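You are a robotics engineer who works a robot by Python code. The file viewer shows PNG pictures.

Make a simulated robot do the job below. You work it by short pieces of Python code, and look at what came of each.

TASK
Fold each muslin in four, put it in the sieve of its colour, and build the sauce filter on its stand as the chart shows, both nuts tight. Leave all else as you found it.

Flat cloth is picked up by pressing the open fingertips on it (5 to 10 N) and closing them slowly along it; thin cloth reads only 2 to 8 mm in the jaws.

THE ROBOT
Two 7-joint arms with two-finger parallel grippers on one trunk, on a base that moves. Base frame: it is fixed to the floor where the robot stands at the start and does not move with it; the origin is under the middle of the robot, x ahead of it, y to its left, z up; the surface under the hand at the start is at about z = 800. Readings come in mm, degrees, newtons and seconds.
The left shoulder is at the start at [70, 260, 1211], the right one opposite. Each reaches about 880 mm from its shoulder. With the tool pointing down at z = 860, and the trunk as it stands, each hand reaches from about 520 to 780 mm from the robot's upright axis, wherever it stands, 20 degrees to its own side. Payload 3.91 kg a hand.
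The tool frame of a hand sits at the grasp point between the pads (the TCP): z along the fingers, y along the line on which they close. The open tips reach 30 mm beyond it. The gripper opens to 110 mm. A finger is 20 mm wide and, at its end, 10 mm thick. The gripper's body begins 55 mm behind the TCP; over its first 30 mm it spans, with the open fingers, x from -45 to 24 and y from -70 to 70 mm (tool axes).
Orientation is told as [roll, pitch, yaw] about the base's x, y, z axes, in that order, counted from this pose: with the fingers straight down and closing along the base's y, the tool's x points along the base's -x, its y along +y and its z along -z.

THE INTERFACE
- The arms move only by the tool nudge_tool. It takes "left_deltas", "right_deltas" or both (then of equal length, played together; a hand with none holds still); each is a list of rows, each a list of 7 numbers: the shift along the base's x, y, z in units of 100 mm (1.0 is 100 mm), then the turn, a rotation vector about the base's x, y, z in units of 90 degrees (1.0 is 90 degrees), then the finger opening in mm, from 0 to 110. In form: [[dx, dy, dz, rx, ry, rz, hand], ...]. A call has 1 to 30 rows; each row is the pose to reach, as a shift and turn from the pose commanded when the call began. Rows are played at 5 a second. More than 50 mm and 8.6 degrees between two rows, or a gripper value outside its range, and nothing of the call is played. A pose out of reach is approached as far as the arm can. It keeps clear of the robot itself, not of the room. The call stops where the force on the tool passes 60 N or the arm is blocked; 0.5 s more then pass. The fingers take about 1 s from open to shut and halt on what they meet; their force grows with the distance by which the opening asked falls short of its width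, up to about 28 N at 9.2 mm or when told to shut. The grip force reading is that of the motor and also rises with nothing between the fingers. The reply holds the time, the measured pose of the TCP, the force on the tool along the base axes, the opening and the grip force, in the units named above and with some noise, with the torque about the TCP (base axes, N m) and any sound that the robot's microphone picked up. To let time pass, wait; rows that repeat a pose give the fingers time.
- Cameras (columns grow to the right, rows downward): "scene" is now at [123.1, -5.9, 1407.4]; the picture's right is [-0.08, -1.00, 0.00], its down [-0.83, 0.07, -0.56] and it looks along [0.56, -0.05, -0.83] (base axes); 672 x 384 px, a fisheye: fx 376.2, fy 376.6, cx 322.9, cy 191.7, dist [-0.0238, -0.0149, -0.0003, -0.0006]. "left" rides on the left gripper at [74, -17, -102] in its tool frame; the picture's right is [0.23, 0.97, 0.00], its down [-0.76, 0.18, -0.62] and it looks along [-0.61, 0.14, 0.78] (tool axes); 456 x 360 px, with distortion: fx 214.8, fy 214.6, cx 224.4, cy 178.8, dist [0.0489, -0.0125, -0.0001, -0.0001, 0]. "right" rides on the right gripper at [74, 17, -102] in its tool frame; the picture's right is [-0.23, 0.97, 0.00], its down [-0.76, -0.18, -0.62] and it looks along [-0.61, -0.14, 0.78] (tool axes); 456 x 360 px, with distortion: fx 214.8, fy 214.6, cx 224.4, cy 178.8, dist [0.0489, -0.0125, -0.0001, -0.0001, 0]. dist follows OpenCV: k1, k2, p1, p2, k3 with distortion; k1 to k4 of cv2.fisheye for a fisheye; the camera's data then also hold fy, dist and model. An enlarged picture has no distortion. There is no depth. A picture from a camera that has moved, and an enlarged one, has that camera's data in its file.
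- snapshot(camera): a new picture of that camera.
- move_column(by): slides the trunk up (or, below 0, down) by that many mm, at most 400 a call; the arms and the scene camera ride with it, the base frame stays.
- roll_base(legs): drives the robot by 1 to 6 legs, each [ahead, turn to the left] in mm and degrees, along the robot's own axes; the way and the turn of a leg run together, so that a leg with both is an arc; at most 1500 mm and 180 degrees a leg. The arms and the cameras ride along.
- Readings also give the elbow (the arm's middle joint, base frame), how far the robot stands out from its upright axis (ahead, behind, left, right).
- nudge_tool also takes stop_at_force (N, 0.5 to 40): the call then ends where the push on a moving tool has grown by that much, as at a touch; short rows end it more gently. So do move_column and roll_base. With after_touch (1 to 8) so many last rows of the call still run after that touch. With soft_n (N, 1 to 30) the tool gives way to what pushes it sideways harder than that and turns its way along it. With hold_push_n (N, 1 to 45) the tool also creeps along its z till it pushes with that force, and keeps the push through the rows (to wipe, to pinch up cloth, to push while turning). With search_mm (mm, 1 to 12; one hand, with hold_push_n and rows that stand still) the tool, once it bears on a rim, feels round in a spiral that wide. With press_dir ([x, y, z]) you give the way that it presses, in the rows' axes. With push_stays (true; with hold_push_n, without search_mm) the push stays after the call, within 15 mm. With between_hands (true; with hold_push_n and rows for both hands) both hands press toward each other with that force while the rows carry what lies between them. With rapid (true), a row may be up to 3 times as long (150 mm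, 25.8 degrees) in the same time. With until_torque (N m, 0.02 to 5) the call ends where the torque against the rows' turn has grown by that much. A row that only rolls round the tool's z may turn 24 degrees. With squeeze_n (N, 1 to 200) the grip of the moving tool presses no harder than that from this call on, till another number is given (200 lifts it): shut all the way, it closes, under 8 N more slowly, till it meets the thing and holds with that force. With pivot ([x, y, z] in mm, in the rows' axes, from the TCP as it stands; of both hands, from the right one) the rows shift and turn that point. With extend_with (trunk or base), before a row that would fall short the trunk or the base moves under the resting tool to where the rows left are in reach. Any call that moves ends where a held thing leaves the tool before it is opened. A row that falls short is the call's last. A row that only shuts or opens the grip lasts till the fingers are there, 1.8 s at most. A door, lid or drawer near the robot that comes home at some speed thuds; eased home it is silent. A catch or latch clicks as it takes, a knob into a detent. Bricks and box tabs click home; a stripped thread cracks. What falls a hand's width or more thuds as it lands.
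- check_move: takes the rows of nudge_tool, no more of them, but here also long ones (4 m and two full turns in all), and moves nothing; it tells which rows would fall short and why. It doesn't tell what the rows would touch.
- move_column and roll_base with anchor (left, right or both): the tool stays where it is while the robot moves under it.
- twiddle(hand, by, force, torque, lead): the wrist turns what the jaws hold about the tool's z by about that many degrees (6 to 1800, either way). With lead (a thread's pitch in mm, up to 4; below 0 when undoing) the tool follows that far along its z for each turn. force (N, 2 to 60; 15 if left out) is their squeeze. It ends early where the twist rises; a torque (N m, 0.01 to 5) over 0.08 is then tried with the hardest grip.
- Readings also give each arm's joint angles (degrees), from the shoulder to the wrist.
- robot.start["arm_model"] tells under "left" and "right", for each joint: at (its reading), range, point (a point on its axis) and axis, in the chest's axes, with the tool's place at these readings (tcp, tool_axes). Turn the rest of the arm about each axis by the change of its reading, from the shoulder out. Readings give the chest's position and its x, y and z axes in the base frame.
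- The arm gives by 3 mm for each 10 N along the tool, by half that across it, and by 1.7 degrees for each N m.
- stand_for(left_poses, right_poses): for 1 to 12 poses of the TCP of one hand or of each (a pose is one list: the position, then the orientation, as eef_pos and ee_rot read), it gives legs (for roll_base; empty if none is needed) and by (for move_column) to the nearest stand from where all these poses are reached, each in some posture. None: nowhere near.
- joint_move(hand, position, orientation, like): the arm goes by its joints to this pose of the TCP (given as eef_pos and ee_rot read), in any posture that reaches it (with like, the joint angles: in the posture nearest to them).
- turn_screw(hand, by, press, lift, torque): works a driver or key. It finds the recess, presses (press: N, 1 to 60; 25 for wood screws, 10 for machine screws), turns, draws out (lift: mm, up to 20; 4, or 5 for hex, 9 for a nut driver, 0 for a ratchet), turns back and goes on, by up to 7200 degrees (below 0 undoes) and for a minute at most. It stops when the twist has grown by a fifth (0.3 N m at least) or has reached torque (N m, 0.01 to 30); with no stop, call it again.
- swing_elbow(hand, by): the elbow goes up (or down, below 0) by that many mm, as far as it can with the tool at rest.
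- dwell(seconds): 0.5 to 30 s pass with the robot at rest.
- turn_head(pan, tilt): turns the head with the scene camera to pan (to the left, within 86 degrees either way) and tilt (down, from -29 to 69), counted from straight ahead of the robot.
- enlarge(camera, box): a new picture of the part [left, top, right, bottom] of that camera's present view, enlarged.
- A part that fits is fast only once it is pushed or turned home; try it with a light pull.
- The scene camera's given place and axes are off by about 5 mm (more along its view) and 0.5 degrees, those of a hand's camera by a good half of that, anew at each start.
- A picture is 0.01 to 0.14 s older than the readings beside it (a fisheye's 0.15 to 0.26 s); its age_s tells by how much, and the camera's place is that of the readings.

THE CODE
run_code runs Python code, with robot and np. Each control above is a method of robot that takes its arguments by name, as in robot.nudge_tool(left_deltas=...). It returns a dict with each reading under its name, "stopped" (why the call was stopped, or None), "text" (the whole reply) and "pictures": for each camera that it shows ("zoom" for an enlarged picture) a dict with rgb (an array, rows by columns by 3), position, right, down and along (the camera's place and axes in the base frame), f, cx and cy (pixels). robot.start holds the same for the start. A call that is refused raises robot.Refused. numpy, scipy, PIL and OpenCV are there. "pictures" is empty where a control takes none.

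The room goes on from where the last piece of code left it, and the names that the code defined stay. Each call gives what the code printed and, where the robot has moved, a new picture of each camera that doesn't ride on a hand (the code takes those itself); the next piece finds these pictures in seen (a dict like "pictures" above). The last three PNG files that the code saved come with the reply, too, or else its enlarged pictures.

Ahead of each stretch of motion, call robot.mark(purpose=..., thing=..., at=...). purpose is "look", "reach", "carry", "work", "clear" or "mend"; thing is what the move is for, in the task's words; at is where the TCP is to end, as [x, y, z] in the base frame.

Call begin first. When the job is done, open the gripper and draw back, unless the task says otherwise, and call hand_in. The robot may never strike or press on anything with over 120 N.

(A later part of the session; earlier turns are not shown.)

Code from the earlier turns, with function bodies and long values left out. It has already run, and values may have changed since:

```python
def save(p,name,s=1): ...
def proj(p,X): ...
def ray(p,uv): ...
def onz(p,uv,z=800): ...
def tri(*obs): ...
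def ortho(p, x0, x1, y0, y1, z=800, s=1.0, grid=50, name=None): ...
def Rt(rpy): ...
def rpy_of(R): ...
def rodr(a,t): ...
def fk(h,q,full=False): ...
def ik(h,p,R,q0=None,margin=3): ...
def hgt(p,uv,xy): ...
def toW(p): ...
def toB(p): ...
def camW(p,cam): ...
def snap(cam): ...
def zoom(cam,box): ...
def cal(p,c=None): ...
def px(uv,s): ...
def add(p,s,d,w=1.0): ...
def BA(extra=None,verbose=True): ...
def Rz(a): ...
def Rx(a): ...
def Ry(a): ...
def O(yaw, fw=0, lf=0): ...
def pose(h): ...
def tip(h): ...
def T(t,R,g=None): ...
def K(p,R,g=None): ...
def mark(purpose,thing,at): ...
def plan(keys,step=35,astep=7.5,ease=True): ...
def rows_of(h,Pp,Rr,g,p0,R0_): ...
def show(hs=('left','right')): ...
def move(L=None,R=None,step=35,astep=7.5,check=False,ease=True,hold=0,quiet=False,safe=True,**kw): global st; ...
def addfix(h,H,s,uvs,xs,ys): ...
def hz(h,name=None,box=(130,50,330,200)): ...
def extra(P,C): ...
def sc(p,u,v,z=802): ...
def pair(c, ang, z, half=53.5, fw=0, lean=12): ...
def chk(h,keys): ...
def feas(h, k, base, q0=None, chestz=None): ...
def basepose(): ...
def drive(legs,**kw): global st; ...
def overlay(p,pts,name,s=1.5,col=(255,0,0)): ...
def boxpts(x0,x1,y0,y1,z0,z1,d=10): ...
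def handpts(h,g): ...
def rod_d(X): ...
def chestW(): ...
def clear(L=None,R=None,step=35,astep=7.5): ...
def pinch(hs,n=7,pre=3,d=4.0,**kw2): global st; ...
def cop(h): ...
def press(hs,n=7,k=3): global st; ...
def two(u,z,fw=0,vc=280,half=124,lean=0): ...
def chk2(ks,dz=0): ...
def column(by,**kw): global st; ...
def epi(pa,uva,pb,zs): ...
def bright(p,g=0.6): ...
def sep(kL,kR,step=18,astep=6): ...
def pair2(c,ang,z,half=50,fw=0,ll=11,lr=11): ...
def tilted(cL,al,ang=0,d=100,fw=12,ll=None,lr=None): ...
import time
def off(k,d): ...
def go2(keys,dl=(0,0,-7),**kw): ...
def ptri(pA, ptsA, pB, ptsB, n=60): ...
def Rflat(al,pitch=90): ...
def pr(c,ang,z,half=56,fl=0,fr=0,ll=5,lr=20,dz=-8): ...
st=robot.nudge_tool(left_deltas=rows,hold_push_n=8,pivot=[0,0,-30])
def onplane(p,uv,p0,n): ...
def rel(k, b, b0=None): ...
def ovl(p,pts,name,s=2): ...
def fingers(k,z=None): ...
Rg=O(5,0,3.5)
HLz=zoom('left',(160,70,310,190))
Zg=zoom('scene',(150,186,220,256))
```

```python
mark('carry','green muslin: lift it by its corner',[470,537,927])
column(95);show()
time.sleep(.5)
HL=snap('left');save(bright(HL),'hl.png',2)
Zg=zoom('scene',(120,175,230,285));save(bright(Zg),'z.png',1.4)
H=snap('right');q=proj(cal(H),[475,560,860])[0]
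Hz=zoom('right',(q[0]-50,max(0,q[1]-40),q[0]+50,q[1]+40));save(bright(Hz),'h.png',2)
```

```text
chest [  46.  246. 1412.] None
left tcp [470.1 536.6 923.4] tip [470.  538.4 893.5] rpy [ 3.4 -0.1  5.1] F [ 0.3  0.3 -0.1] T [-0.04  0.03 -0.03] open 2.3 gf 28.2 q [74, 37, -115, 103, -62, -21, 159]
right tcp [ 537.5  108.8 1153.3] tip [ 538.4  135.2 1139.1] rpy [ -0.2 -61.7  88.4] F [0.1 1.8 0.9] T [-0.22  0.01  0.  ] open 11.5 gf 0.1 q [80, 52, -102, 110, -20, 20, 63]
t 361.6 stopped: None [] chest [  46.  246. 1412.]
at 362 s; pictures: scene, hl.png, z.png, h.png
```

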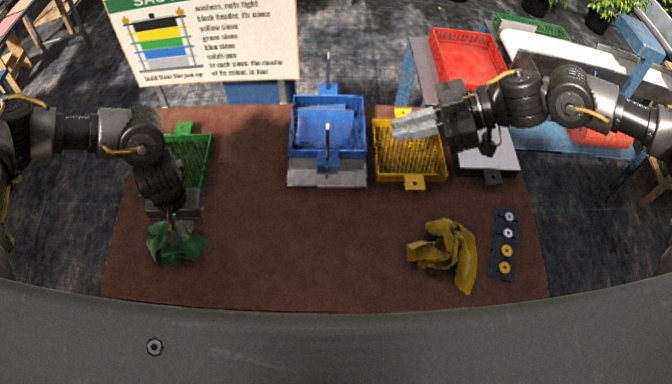

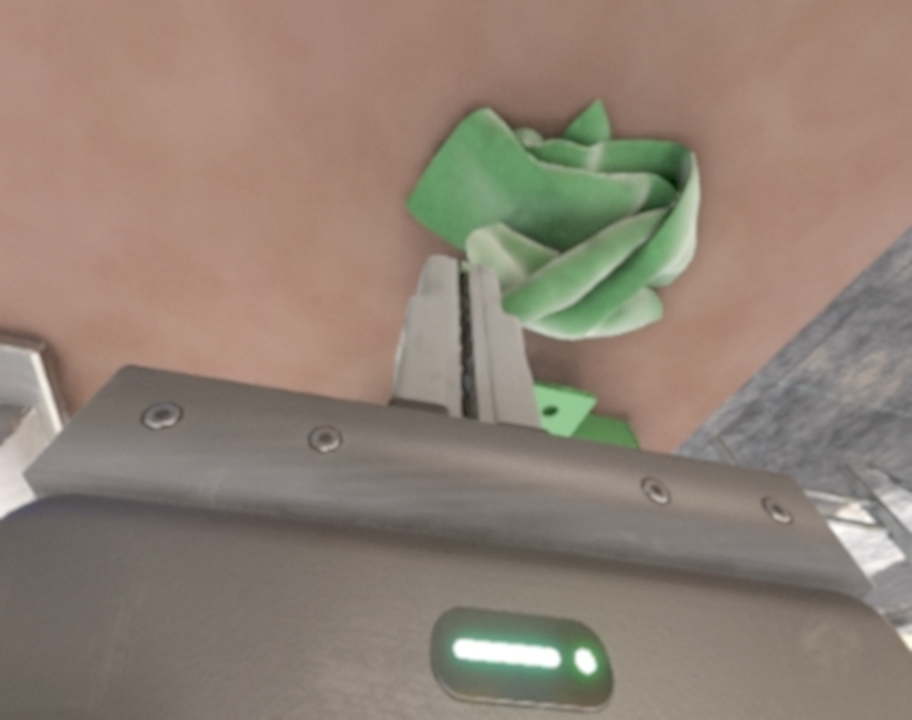

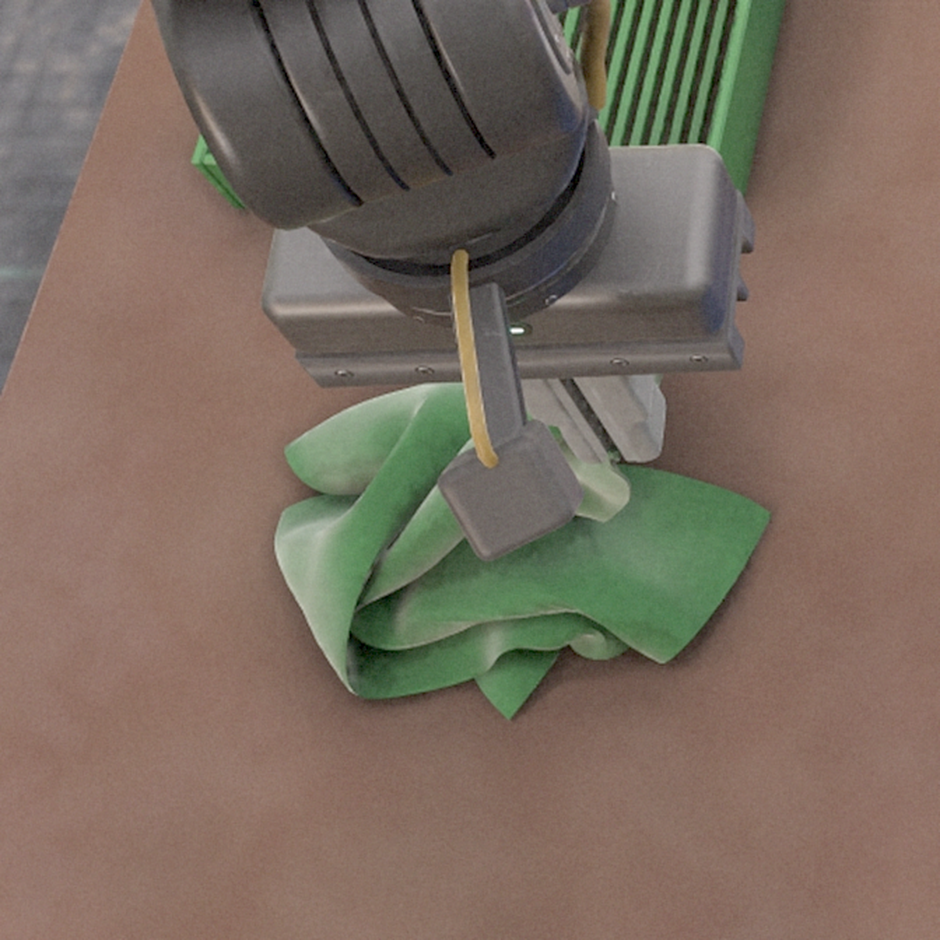

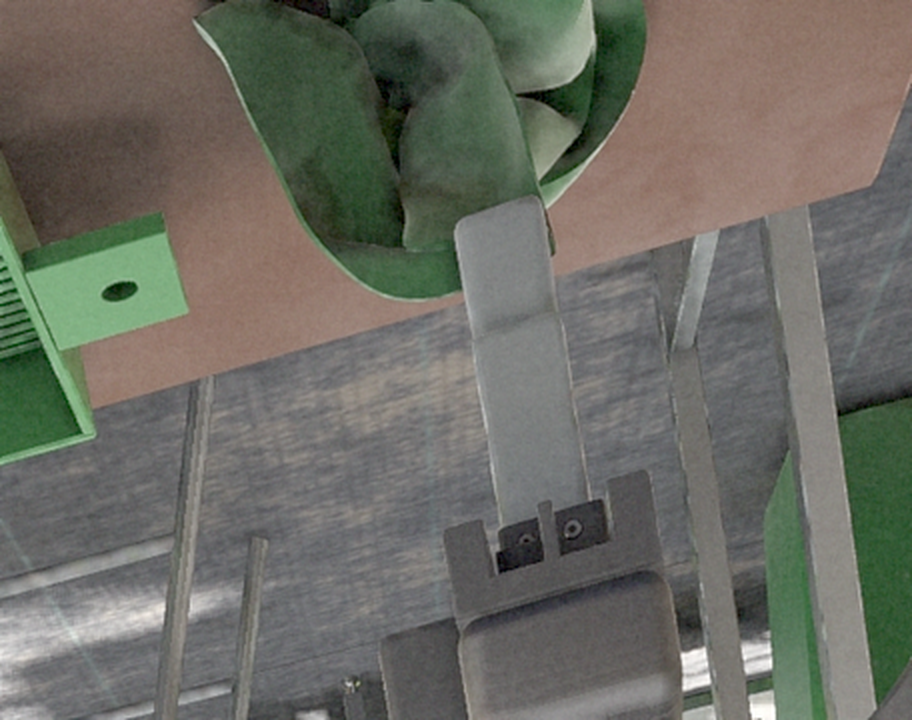

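```python
kL=[T([470,520,1000],O(-10,0,2)),T([475,440,1125],O(-35)),T([482,320,1182],O(-60))]
kR=[T([480,140,1080],Rz(-15)@O(90,0,68),20),T([410,160,1000],Rz(-35)@O(90,0,78),30),T([375,180,955],Rz(-48)@O(90,0,82),36)]
mark('carry','green muslin: hang it by its corner',[482,320,1212])
move(L=kL,R=kR,step=[32,30,22])
time.sleep(2)
HL=snap('left');save(bright(HL),'hl.png',2)
Zg=zoom('scene',(225,130,365,270));save(bright(Zg),'z.png',1.4)
H=snap('right');save(bright(H),'h.png',2)
```

```text
left tcp [ 481.6  319.9 1212.6] tip [ 481.7  319.7 1182.6] rpy [ -0.1  -0.4 -60.1] F [ 0.2  0.5 -0.3] T [-0.07  0.04  0.02] open 2.3 gf 28.5 q [113, 10, -107, 115, -68, 15, 134]
right tcp [352.9 160.4 960.4] tip [375.  180.3 956.3] rpy [ -0.8 -82.1  42.8] F [0.3 2.7 1.5] T [-0.18  0.15 -0.24] open 35.7 gf 0.1 q [13, 38, -102, 110, 56, -1, 19]
t 365.3 stopped: None ["left joints allow a turn about the tool's z of: [310.0, -40.0]", "right joints allow a turn about the tool's z of: [160.0, -190.0]"] chest [  45.  246. 1411.]
at 368 s; pictures: scene, hl.png, z.png, h.png
```

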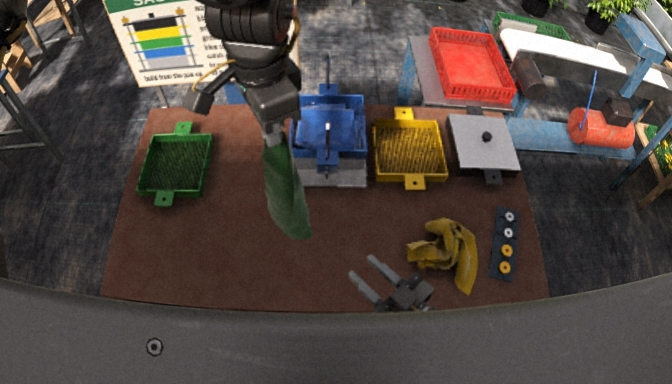

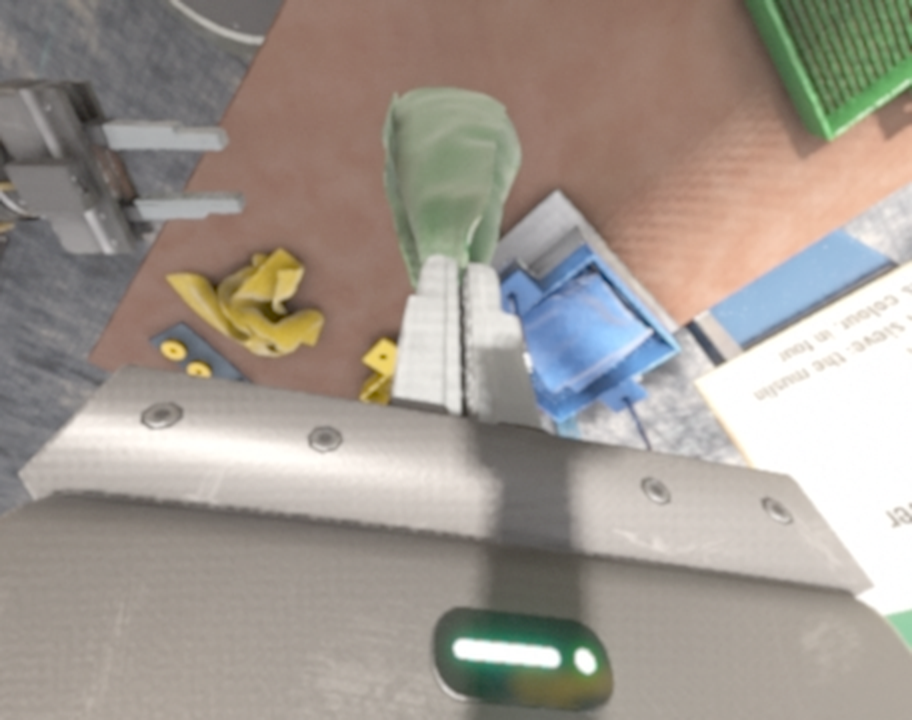

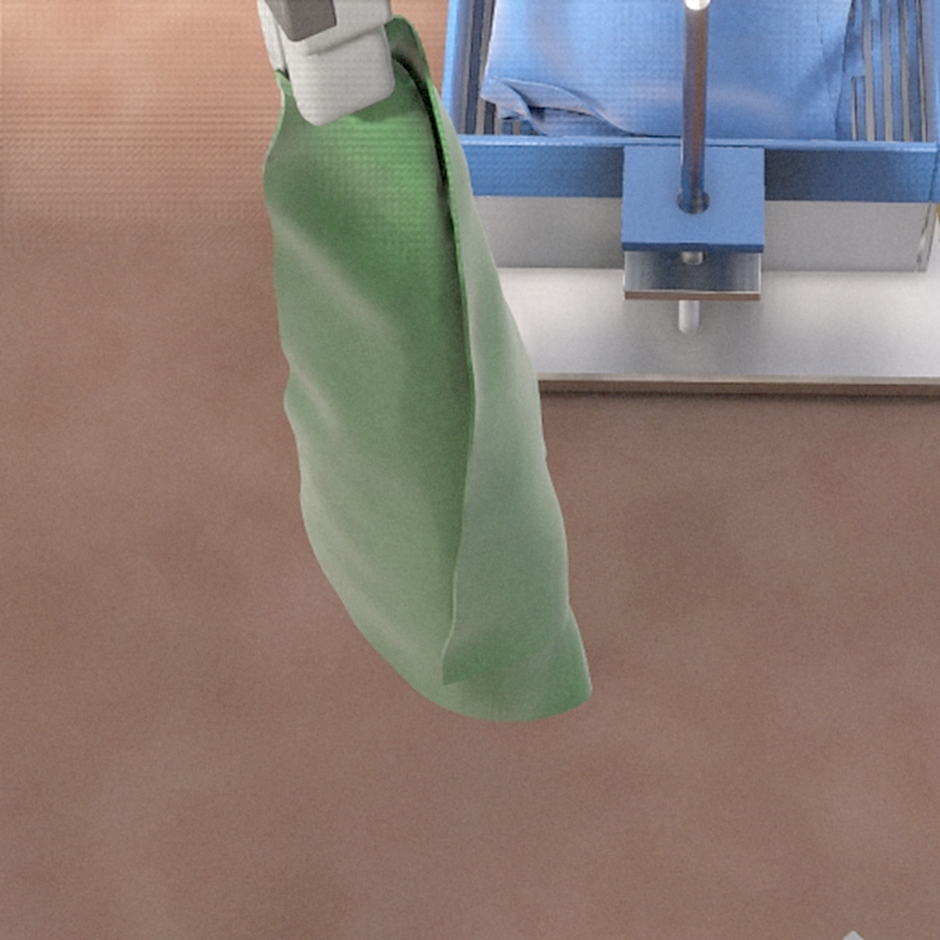

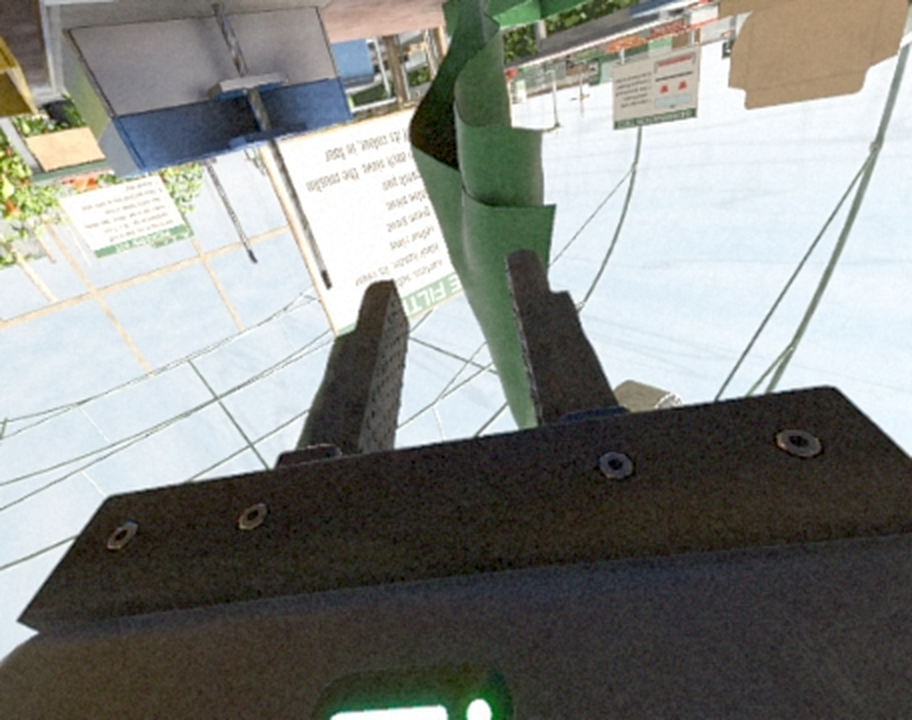

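```python
print(tri((cal(Zg),px((442,684),1.4)),(cal(H),px((555,205),2)),(cal(HL),px((395,94),2))))
Hz=zoom('right',(190,0,320,135));save(bright(Hz),'h.png',2.2)
HLz=zoom('left',(175,30,275,140));save(bright(HLz),'hl.png',2)
Z=zoom('scene',(272,195,322,245));save(bright(Z),'z.png',1.2)
```

```text
(array([434. , 309.3, 967. ]), [0.7, 1.4, 1.7])
at 371 s; pictures: h.png, hl.png, z.png
```

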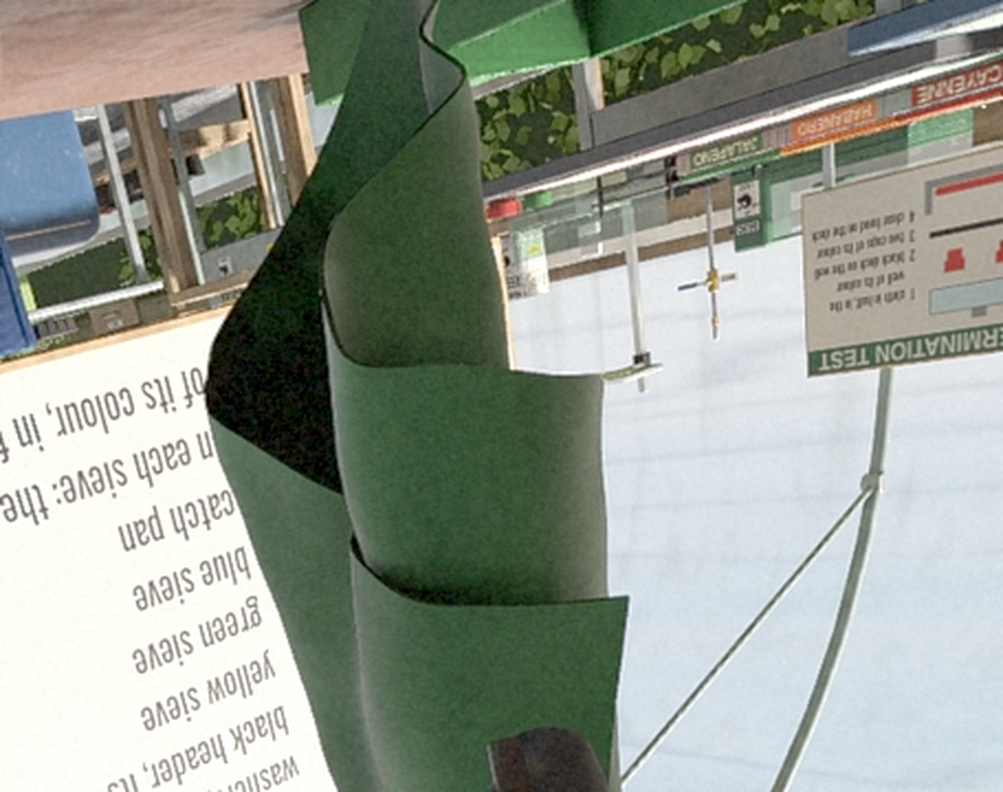

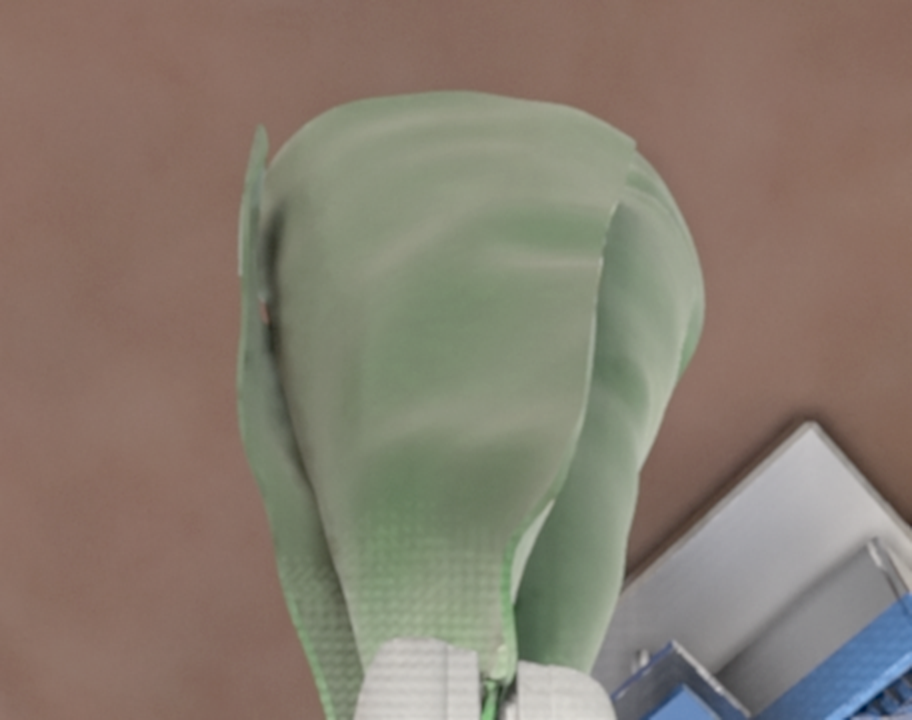

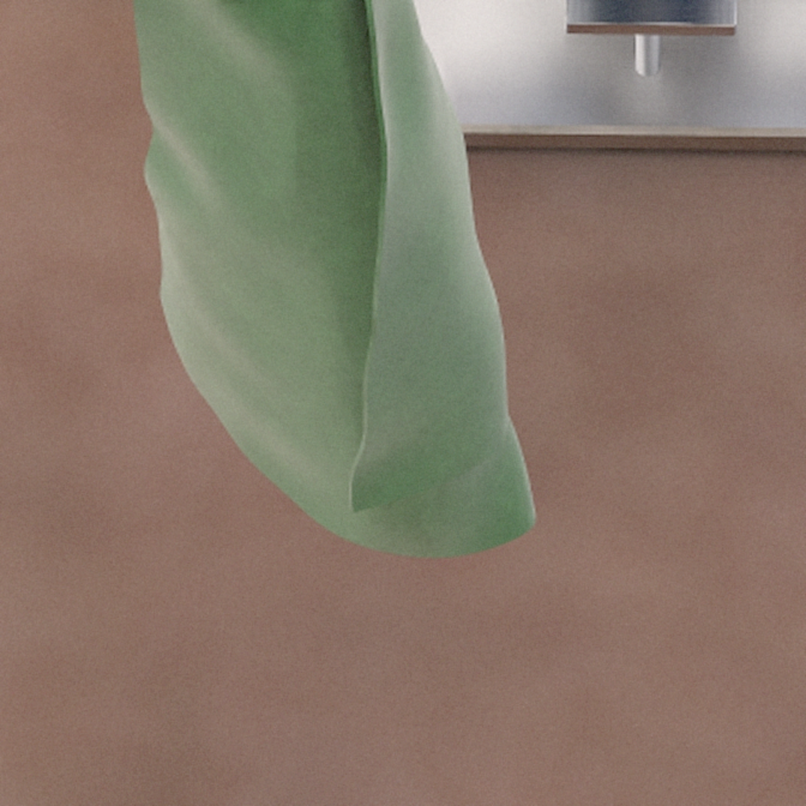

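```python
E=ptri(cal(Zg),[px(q,1.4) for q in [(400,18),(420,50),(435,110),(450,190),(462,280),(470,380),(466,480),(455,580),(450,640),(442,684)]],cal(HLz),[px(q,2) for q in [(261,120),(261,127),(265,160),(262,230),(252,300),(243,370),(246,440),(268,520),(295,620),(325,720),(345,790)]])
print(E.round(1))
for u,v in ((510,320),(510,260),(510,200),(560,260),(560,200)):
    ys=[y for y in range(-50,11,10) if move.__call__ and 'short' not in chk('left',[T([u,v,1182],O(y))])]
    azs=[]
    for az in range(20,-51,-10):
        d=np.array([np.cos(np.radians(az)),np.sin(np.radians(az)),0])
        c=np.array([u-30,v-39,967])
        if 'short' not in chk('right',[T(c-40*d,Rz(az-90)@O(90,0,84)),T(c+20*d,Rz(az-90)@O(90,0,84))]): azs.append(az)
    print(u,v,max(ys),azs)
```

```text
[[ 479.   306.2 1195.7    7.6]
 [ 481.2  302.1 1184.8    5.7]
 [ 482.4  297.7 1169.2    0.8]
 [ 477.4  295.4 1146.9    0. ]
 [ 469.7  294.1 1121.2    0. ]
 [ 459.8  293.7 1091.7    0. ]
 [ 450.9  296.6 1056.7    0. ]
 [ 443.8  302.2 1013.3    0. ]
 [ 438.3  305.2  986.8    0. ]
 [ 432.6  308.1  969.9    0.3]]
510 320 -10 [20, 10, 0]
510 260 -20 [20, 10, 0, -10]
510 200 -20 [20, 10, 0, -10, -20]
560 260 0 [20, 10, 0, -10]
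560 200 0 [20, 10, 0, -10]
at 371 s; pictures: scene
```

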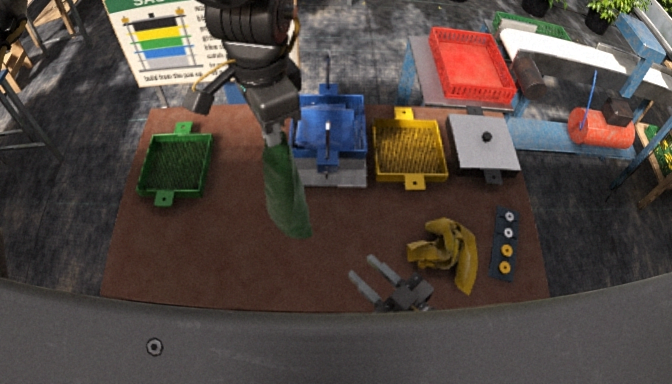

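```python
kL=[T([530,270,1182],O(-30)),T([558,232,1182],O(-1))]
kR=[T([420,175,962],Rz(-72)@O(90,0,84),28),T([478,186,966],Rz(-94)@O(90,0,85),22)]
mark('reach','green muslin: its next corner',[450,186,966])
move(L=kL,R=kR,astep=7)
time.sleep(2)
Hz=zoom('right',(170,30,300,165));save(bright(Hz),'h.png',2)
HLz=zoom('left',(175,30,275,140));save(bright(HLz),'hl.png',2)
Z=zoom('scene',(300,150,380,230));save(bright(Z),'z.png',1.3)
```

```text
left tcp [ 558.7  231.  1212.9] tip [ 558.6  231.2 1182.9] rpy [ 0.4  0.2 -1.2] F [-0.   0.3 -0.5] T [-0.06 -0.   -0.04] open 2.3 gf 27.6 q [104, -4, -98, 80, -84, 15, 172]
right tcp [447.5 187.6 968.2] tip [477.3 185.5 965.4] rpy [  0.6 -84.7  -4.6] F [0.8 2.3 1.5] T [ 0.    0.21 -0.32] open 22.7 gf 0.0 q [-6, 3, -65, 93, 70, 0, 1]
t 373.9 stopped: None ["left joints allow a turn about the tool's z of: [360.0, 0.0]", "right joints allow a turn about the tool's z of: [180.0, -170.0]"] chest [  44.  245. 1412.]
at 375 s; pictures: scene, h.png, hl.png, z.png
```

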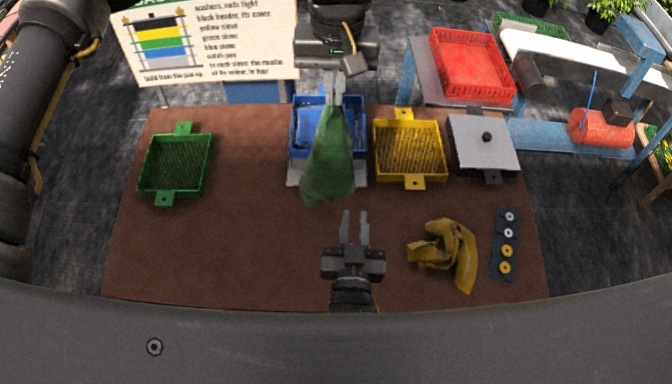

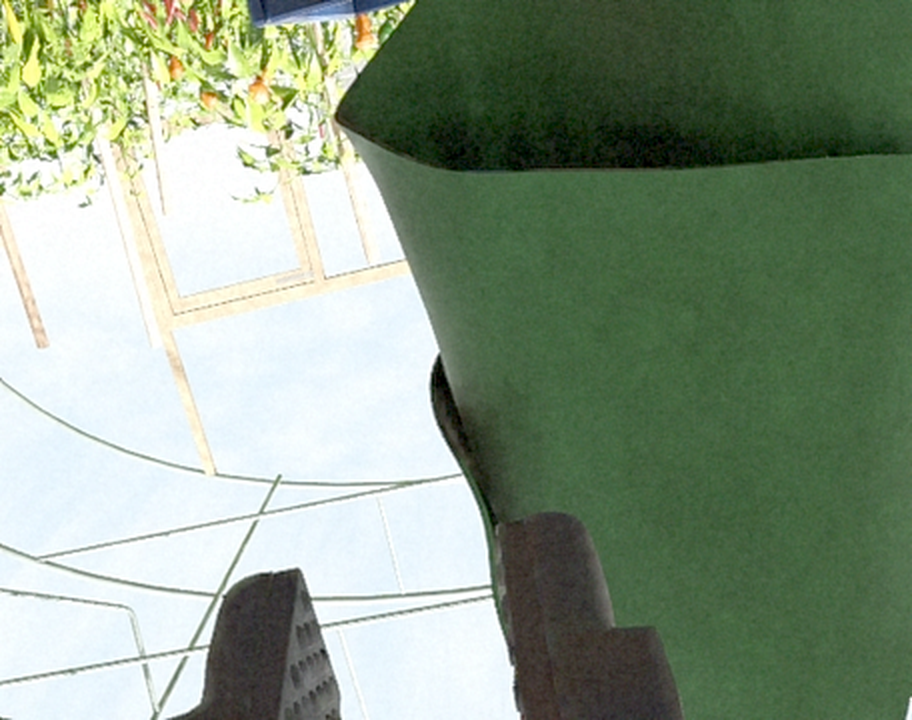

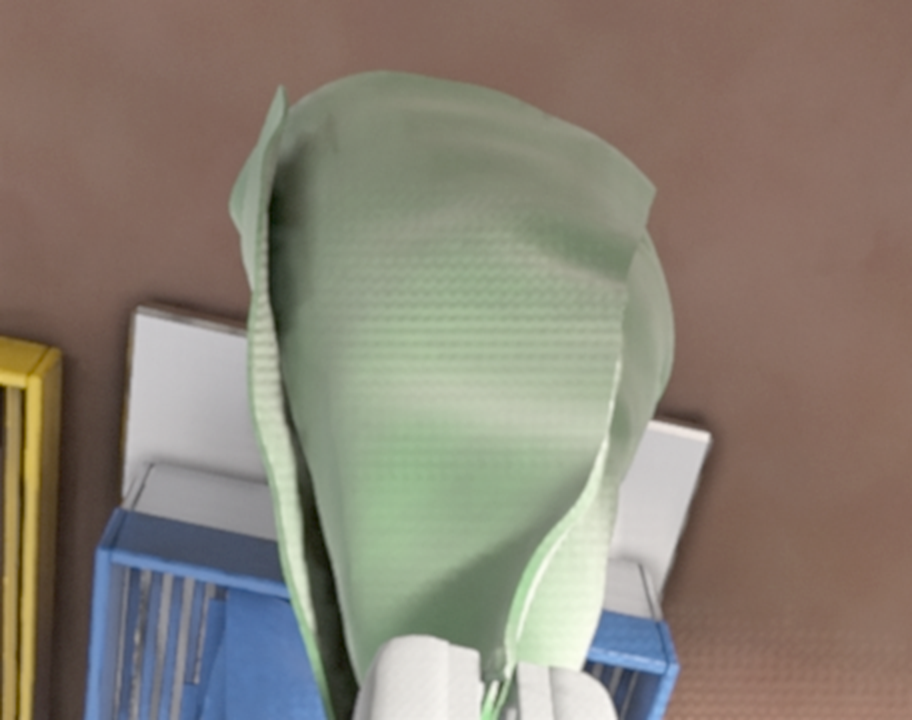

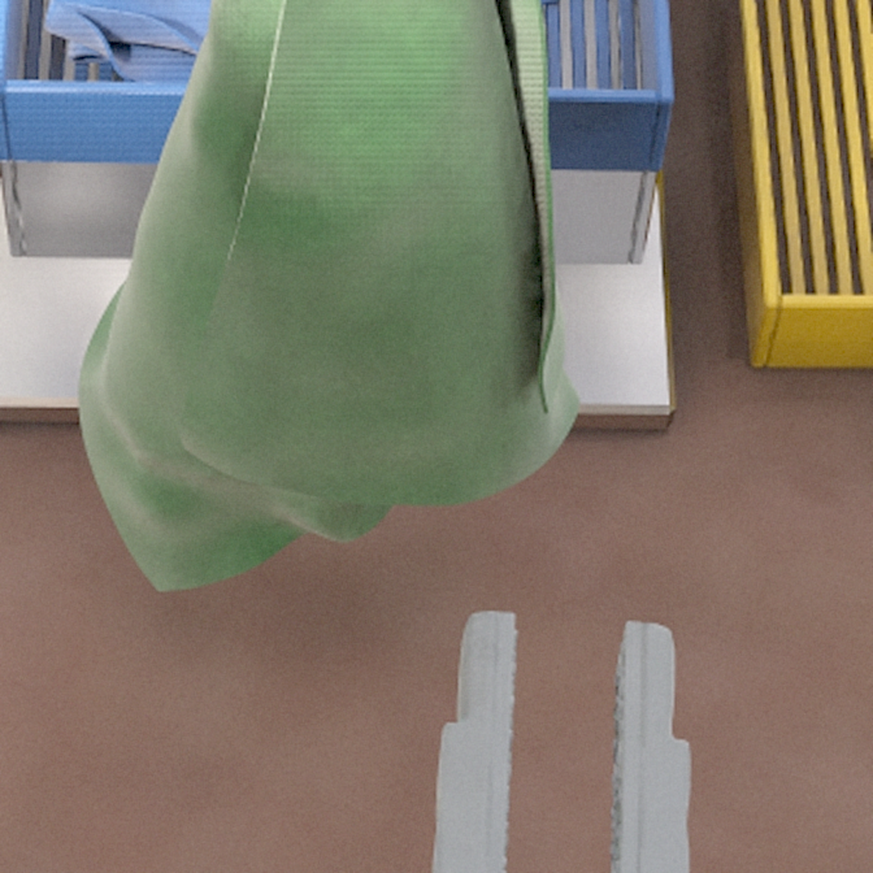

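```python
c,e=tri((cal(Z),px((545,413),1.3)),(cal(HLz),px((280,87),2)));print(c,e,(proj(cal(Hz),c)+.5)*2)
Bd=ptri(cal(Hz),[px(q,2) for q in [(340,124),(390,152),(450,169),(550,171),(680,168),(800,160),(905,154)]],cal(Z),[px(q,1.3) for q in [(570,380),(580,405),(560,445),(520,480),(460,502),(400,505),(300,495),(230,470)]])
print(Bd.round(1))
ap=np.array([558,228,1200.]);print(np.array([ap+(b[:3]-ap)*(ap[2]-c[2]-5)/(ap[2]-b[2]) for b in Bd]).round(1))
W_=ptri(cal(Hz),[px(q,2) for q in [(493,530),(480,495),(460,460),(440,425),(432,385),(440,355)]],cal(HLz),[px(q,2) for q in [(283,80),(280,87),(262,135),(240,180),(230,205),(240,250),(250,300)]]);print(W_.round(1))
E=ptri(cal(Z),[px(q,1.3) for q in [(543,20),(547,100),(550,200),(551,280),(545,350),(542,390)]],cal(HLz),[px(q,2) for q in [(280,87),(277,130),(268,190),(258,260),(249,330),(252,420),(272,520),(295,620),(325,720)]]);print(E.round(1))
```

```text
[536.  188.5 964.1] [0.2, 0.2] [[454.5673034  446.69772568]]
[[570.5 176.8 916.8   0. ]
 [547.4 186.7 921.1   0. ]
 [539.  195.8 924.6   0. ]
 [532.8 210.1 927.4   0. ]
 [531.  227.7 930.8   0. ]
 [531.2 243.7 933.3   0.1]
 [535.3 258.5 936.3   0. ]]
[[568.2 186.3 969.1]
 [549.2 193.8 969.1]
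 [542.1 201.  969.1]
 [536.7 212.8 969.1]
 [534.8 227.7 969.1]
 [534.8 241.6 969.1]
 [538.1 254.7 969.1]]
[[569.4 189.1 992.2   0. ]
 [569.6 187.8 984.7   0. ]
 [535.  189.1 966.2   0. ]
 [546.7 185.7 963.2   0. ]
 [545.2 185.9 956.    0. ]
 [574.6 185.1 958.1   0. ]]
[[ 510.9  202.  1142.1    0.2]
 [ 515.1  199.4 1112.6    0.5]
 [ 520.9  196.  1071.6    0.8]
 [ 526.   193.2 1034.8    0.9]
 [ 531.1  191.1  999.2    0.2]
 [ 539.1  189.3  969.1    0. ]]
at 375 s; pictures: none, as the robot has not moved
```

```python
Rr=Rz(-95)@O(90,0,86)
mark('reach','green muslin: its next corner',[526,174,969])
move(R=[T([518,181.5,979],Rr,22),T([541,180,977],Rr,22),T([548,175.5,972],Rr,22),T([556,172.5,967],Rr,22)],step=[16,7,5,5])
time.sleep(.8)
Hz=zoom('right',(170,70,300,175));save(bright(Hz,.5),'h.png',2)
HLz=zoom('left',(165,20,245,100));save(bright(HLz),'hl.png',2)
Z=zoom('scene',(325,170,375,220));save(bright(Z),'z.png',1.3)
```

```text
right tcp [526.8 175.2 969.1] tip [556.6 172.6 967.1] rpy [  2.6 -86.2  -7.6] F [0.9 2.4 1.4] T [ 0.01  0.19 -0.34] open 22.7 gf 0.0 q [2, 2, -59, 86, 64, -4, 6]
t 377.5 stopped: None ["right joints allow a turn about the tool's z of: [130.0, -180.0]"] chest [  45.  246. 1412.]
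at 378 s; pictures: scene, h.png, hl.png, z.png
```

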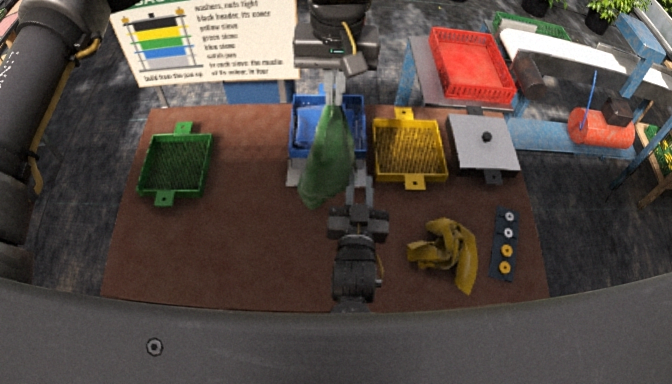

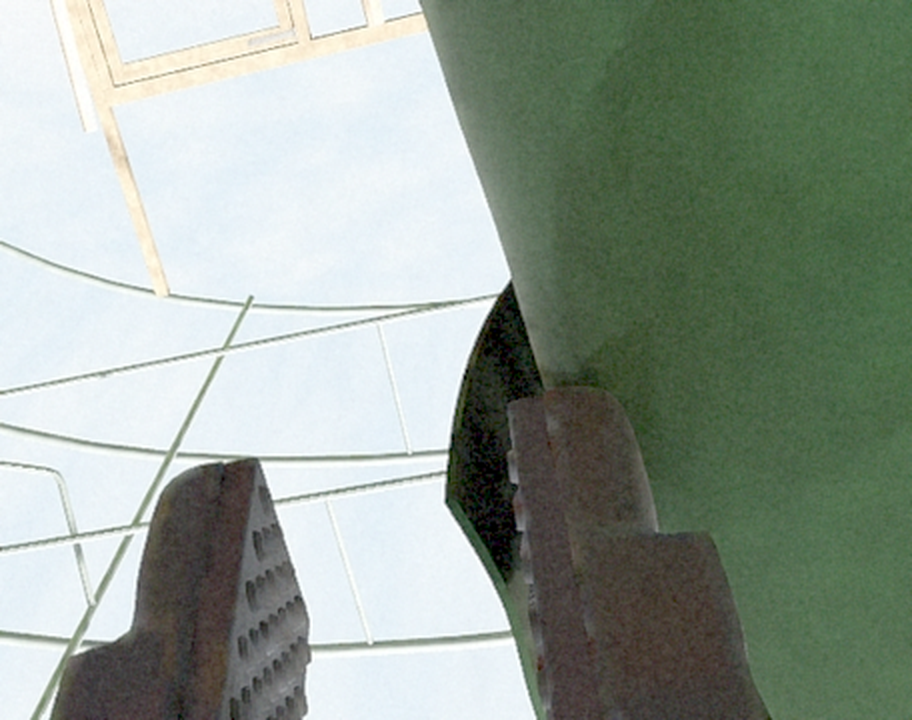

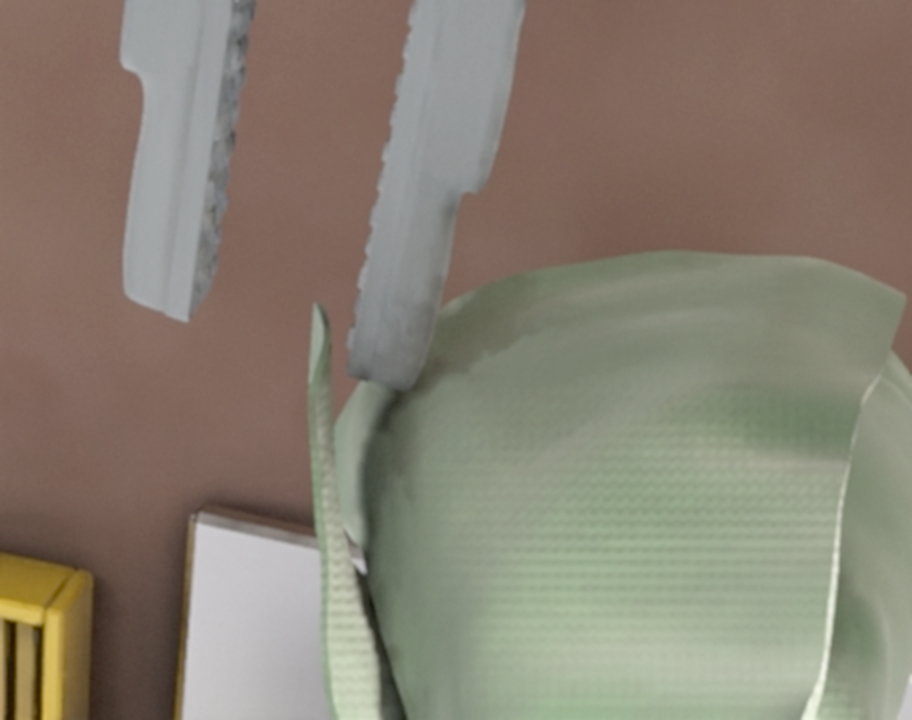

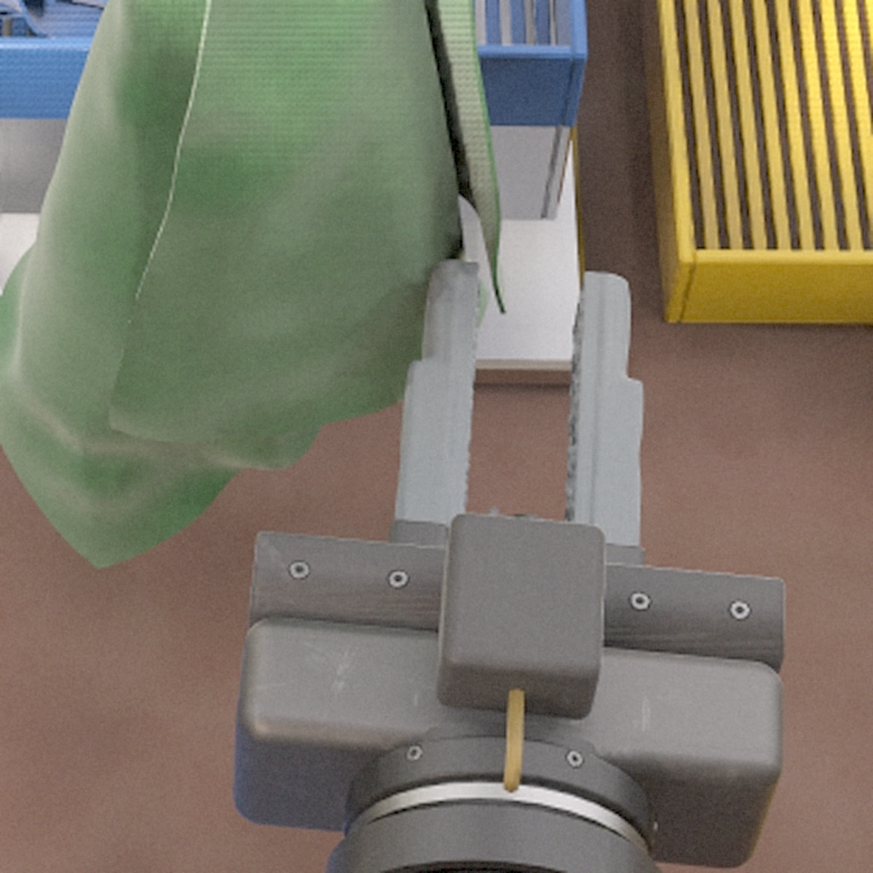

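```python
c,e=tri((cal(Z),px((503,313),1.3)),(cal(HLz),px((318,302),2)),(cal(Hz),px((447,501),2)));print(c,e)
move(R=[T([560,167,c[2]+3],Rr,22),T([570,165,c[2]+2],Rr,22)],step=5,ease=False)
time.sleep(.8)
Hz=zoom('right',(170,70,300,175));save(bright(Hz,.5),'h.png',2)
HLz=zoom('left',(165,20,245,100));save(bright(HLz),'hl.png',2)
Z=zoom('scene',(325,170,375,220));save(bright(Z),'z.png',1.3)
```

```text
[551.  178.2 964.3] [0.3, 0.4, 0.1]
right tcp [540.3 167.5 967.9] tip [570.1 164.8 965.9] rpy [  2.2 -86.1  -7.3] F [0.9 2.4 1.6] T [-0.02  0.23 -0.32] open 22.7 gf 0.1 q [3, 2, -59, 84, 64, -5, 7]
t 378.7 stopped: None ["right joints allow a turn about the tool's z of: [130.0, -180.0]"] chest [  45.  245. 1412.]
at 380 s; pictures: scene, h.png, hl.png, z.png
```

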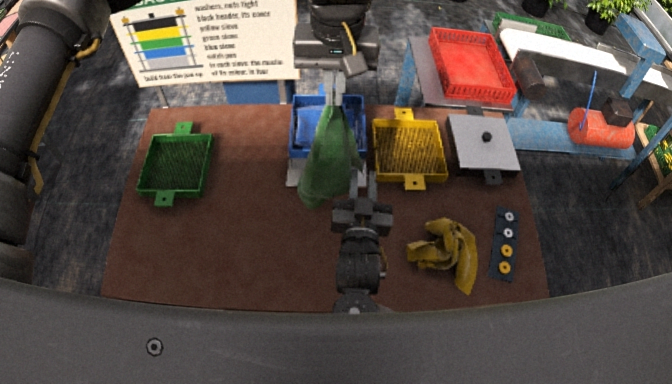

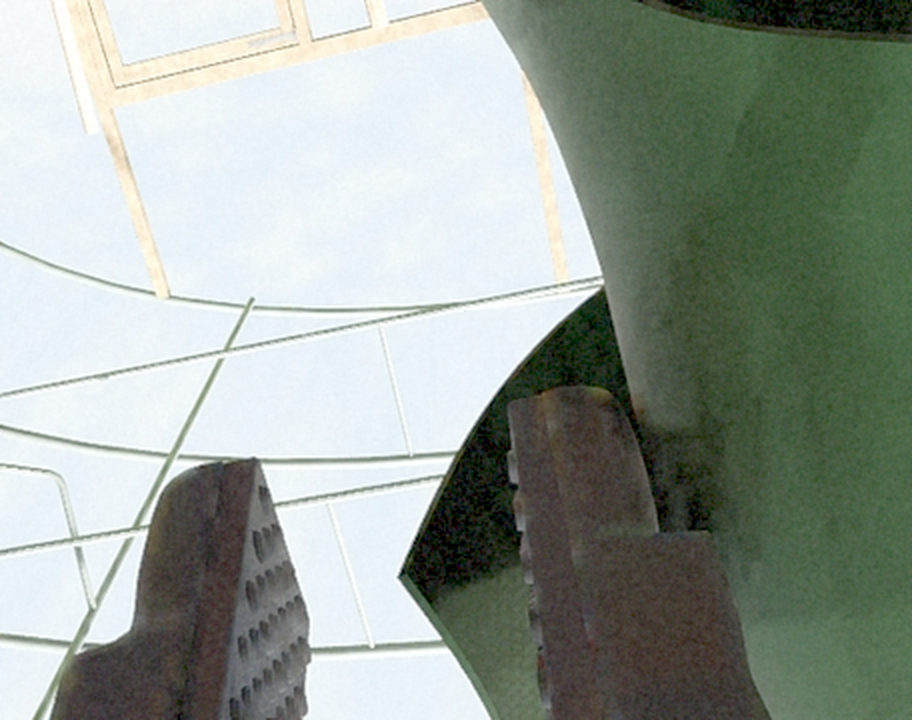

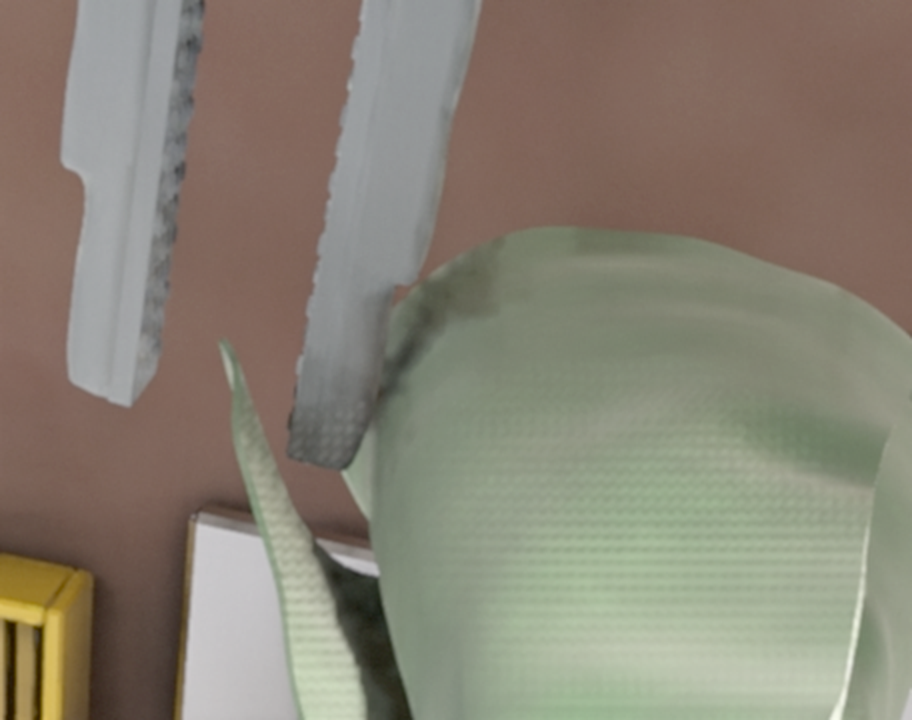

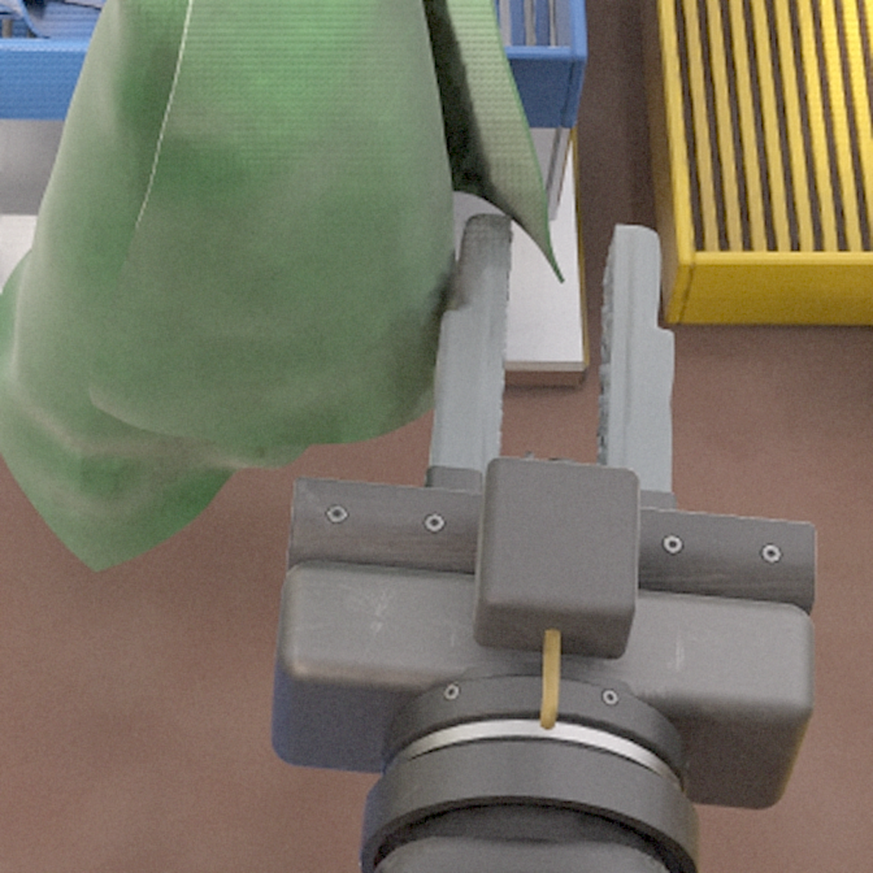

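```python
c,e=tri((cal(Z),px((563,281),1.3)),(cal(HLz),px((223,341),2)),(cal(Hz),px((401,575),2)));print(c,e)
Rr=Rz(-82)@O(90,0,86)
move(R=[T([575,169,c[2]+2],Rr,22),T([576,170,c[2]+2],Rr,0)],step=4,astep=5,ease=False,hold=3)
time.sleep(.5)
Hz=zoom('right',(170,70,300,175));save(bright(Hz,.5),'h.png',2)
Z=zoom('scene',(325,165,375,215));save(bright(Z),'z.png',1.3)
```

```text
[558.7 164.9 967.3] [1.0, 0.2, 0.9]
right tcp [546.2 166.  972.2] tip [575.8 170.3 970.1] rpy [ -2.6 -86.   11. ] F [0.7 2.8 1.7] T [-0.05  0.24 -0.39] open 1.9 gf 27.7 q [5, 13, -62, 91, 52, -8, 12]
t 381.2 stopped: None ["right joints allow a turn about the tool's z of: [180.0, -200.0]"] chest [  45.  245. 1412.]
at 382 s; pictures: scene, h.png, z.png
```

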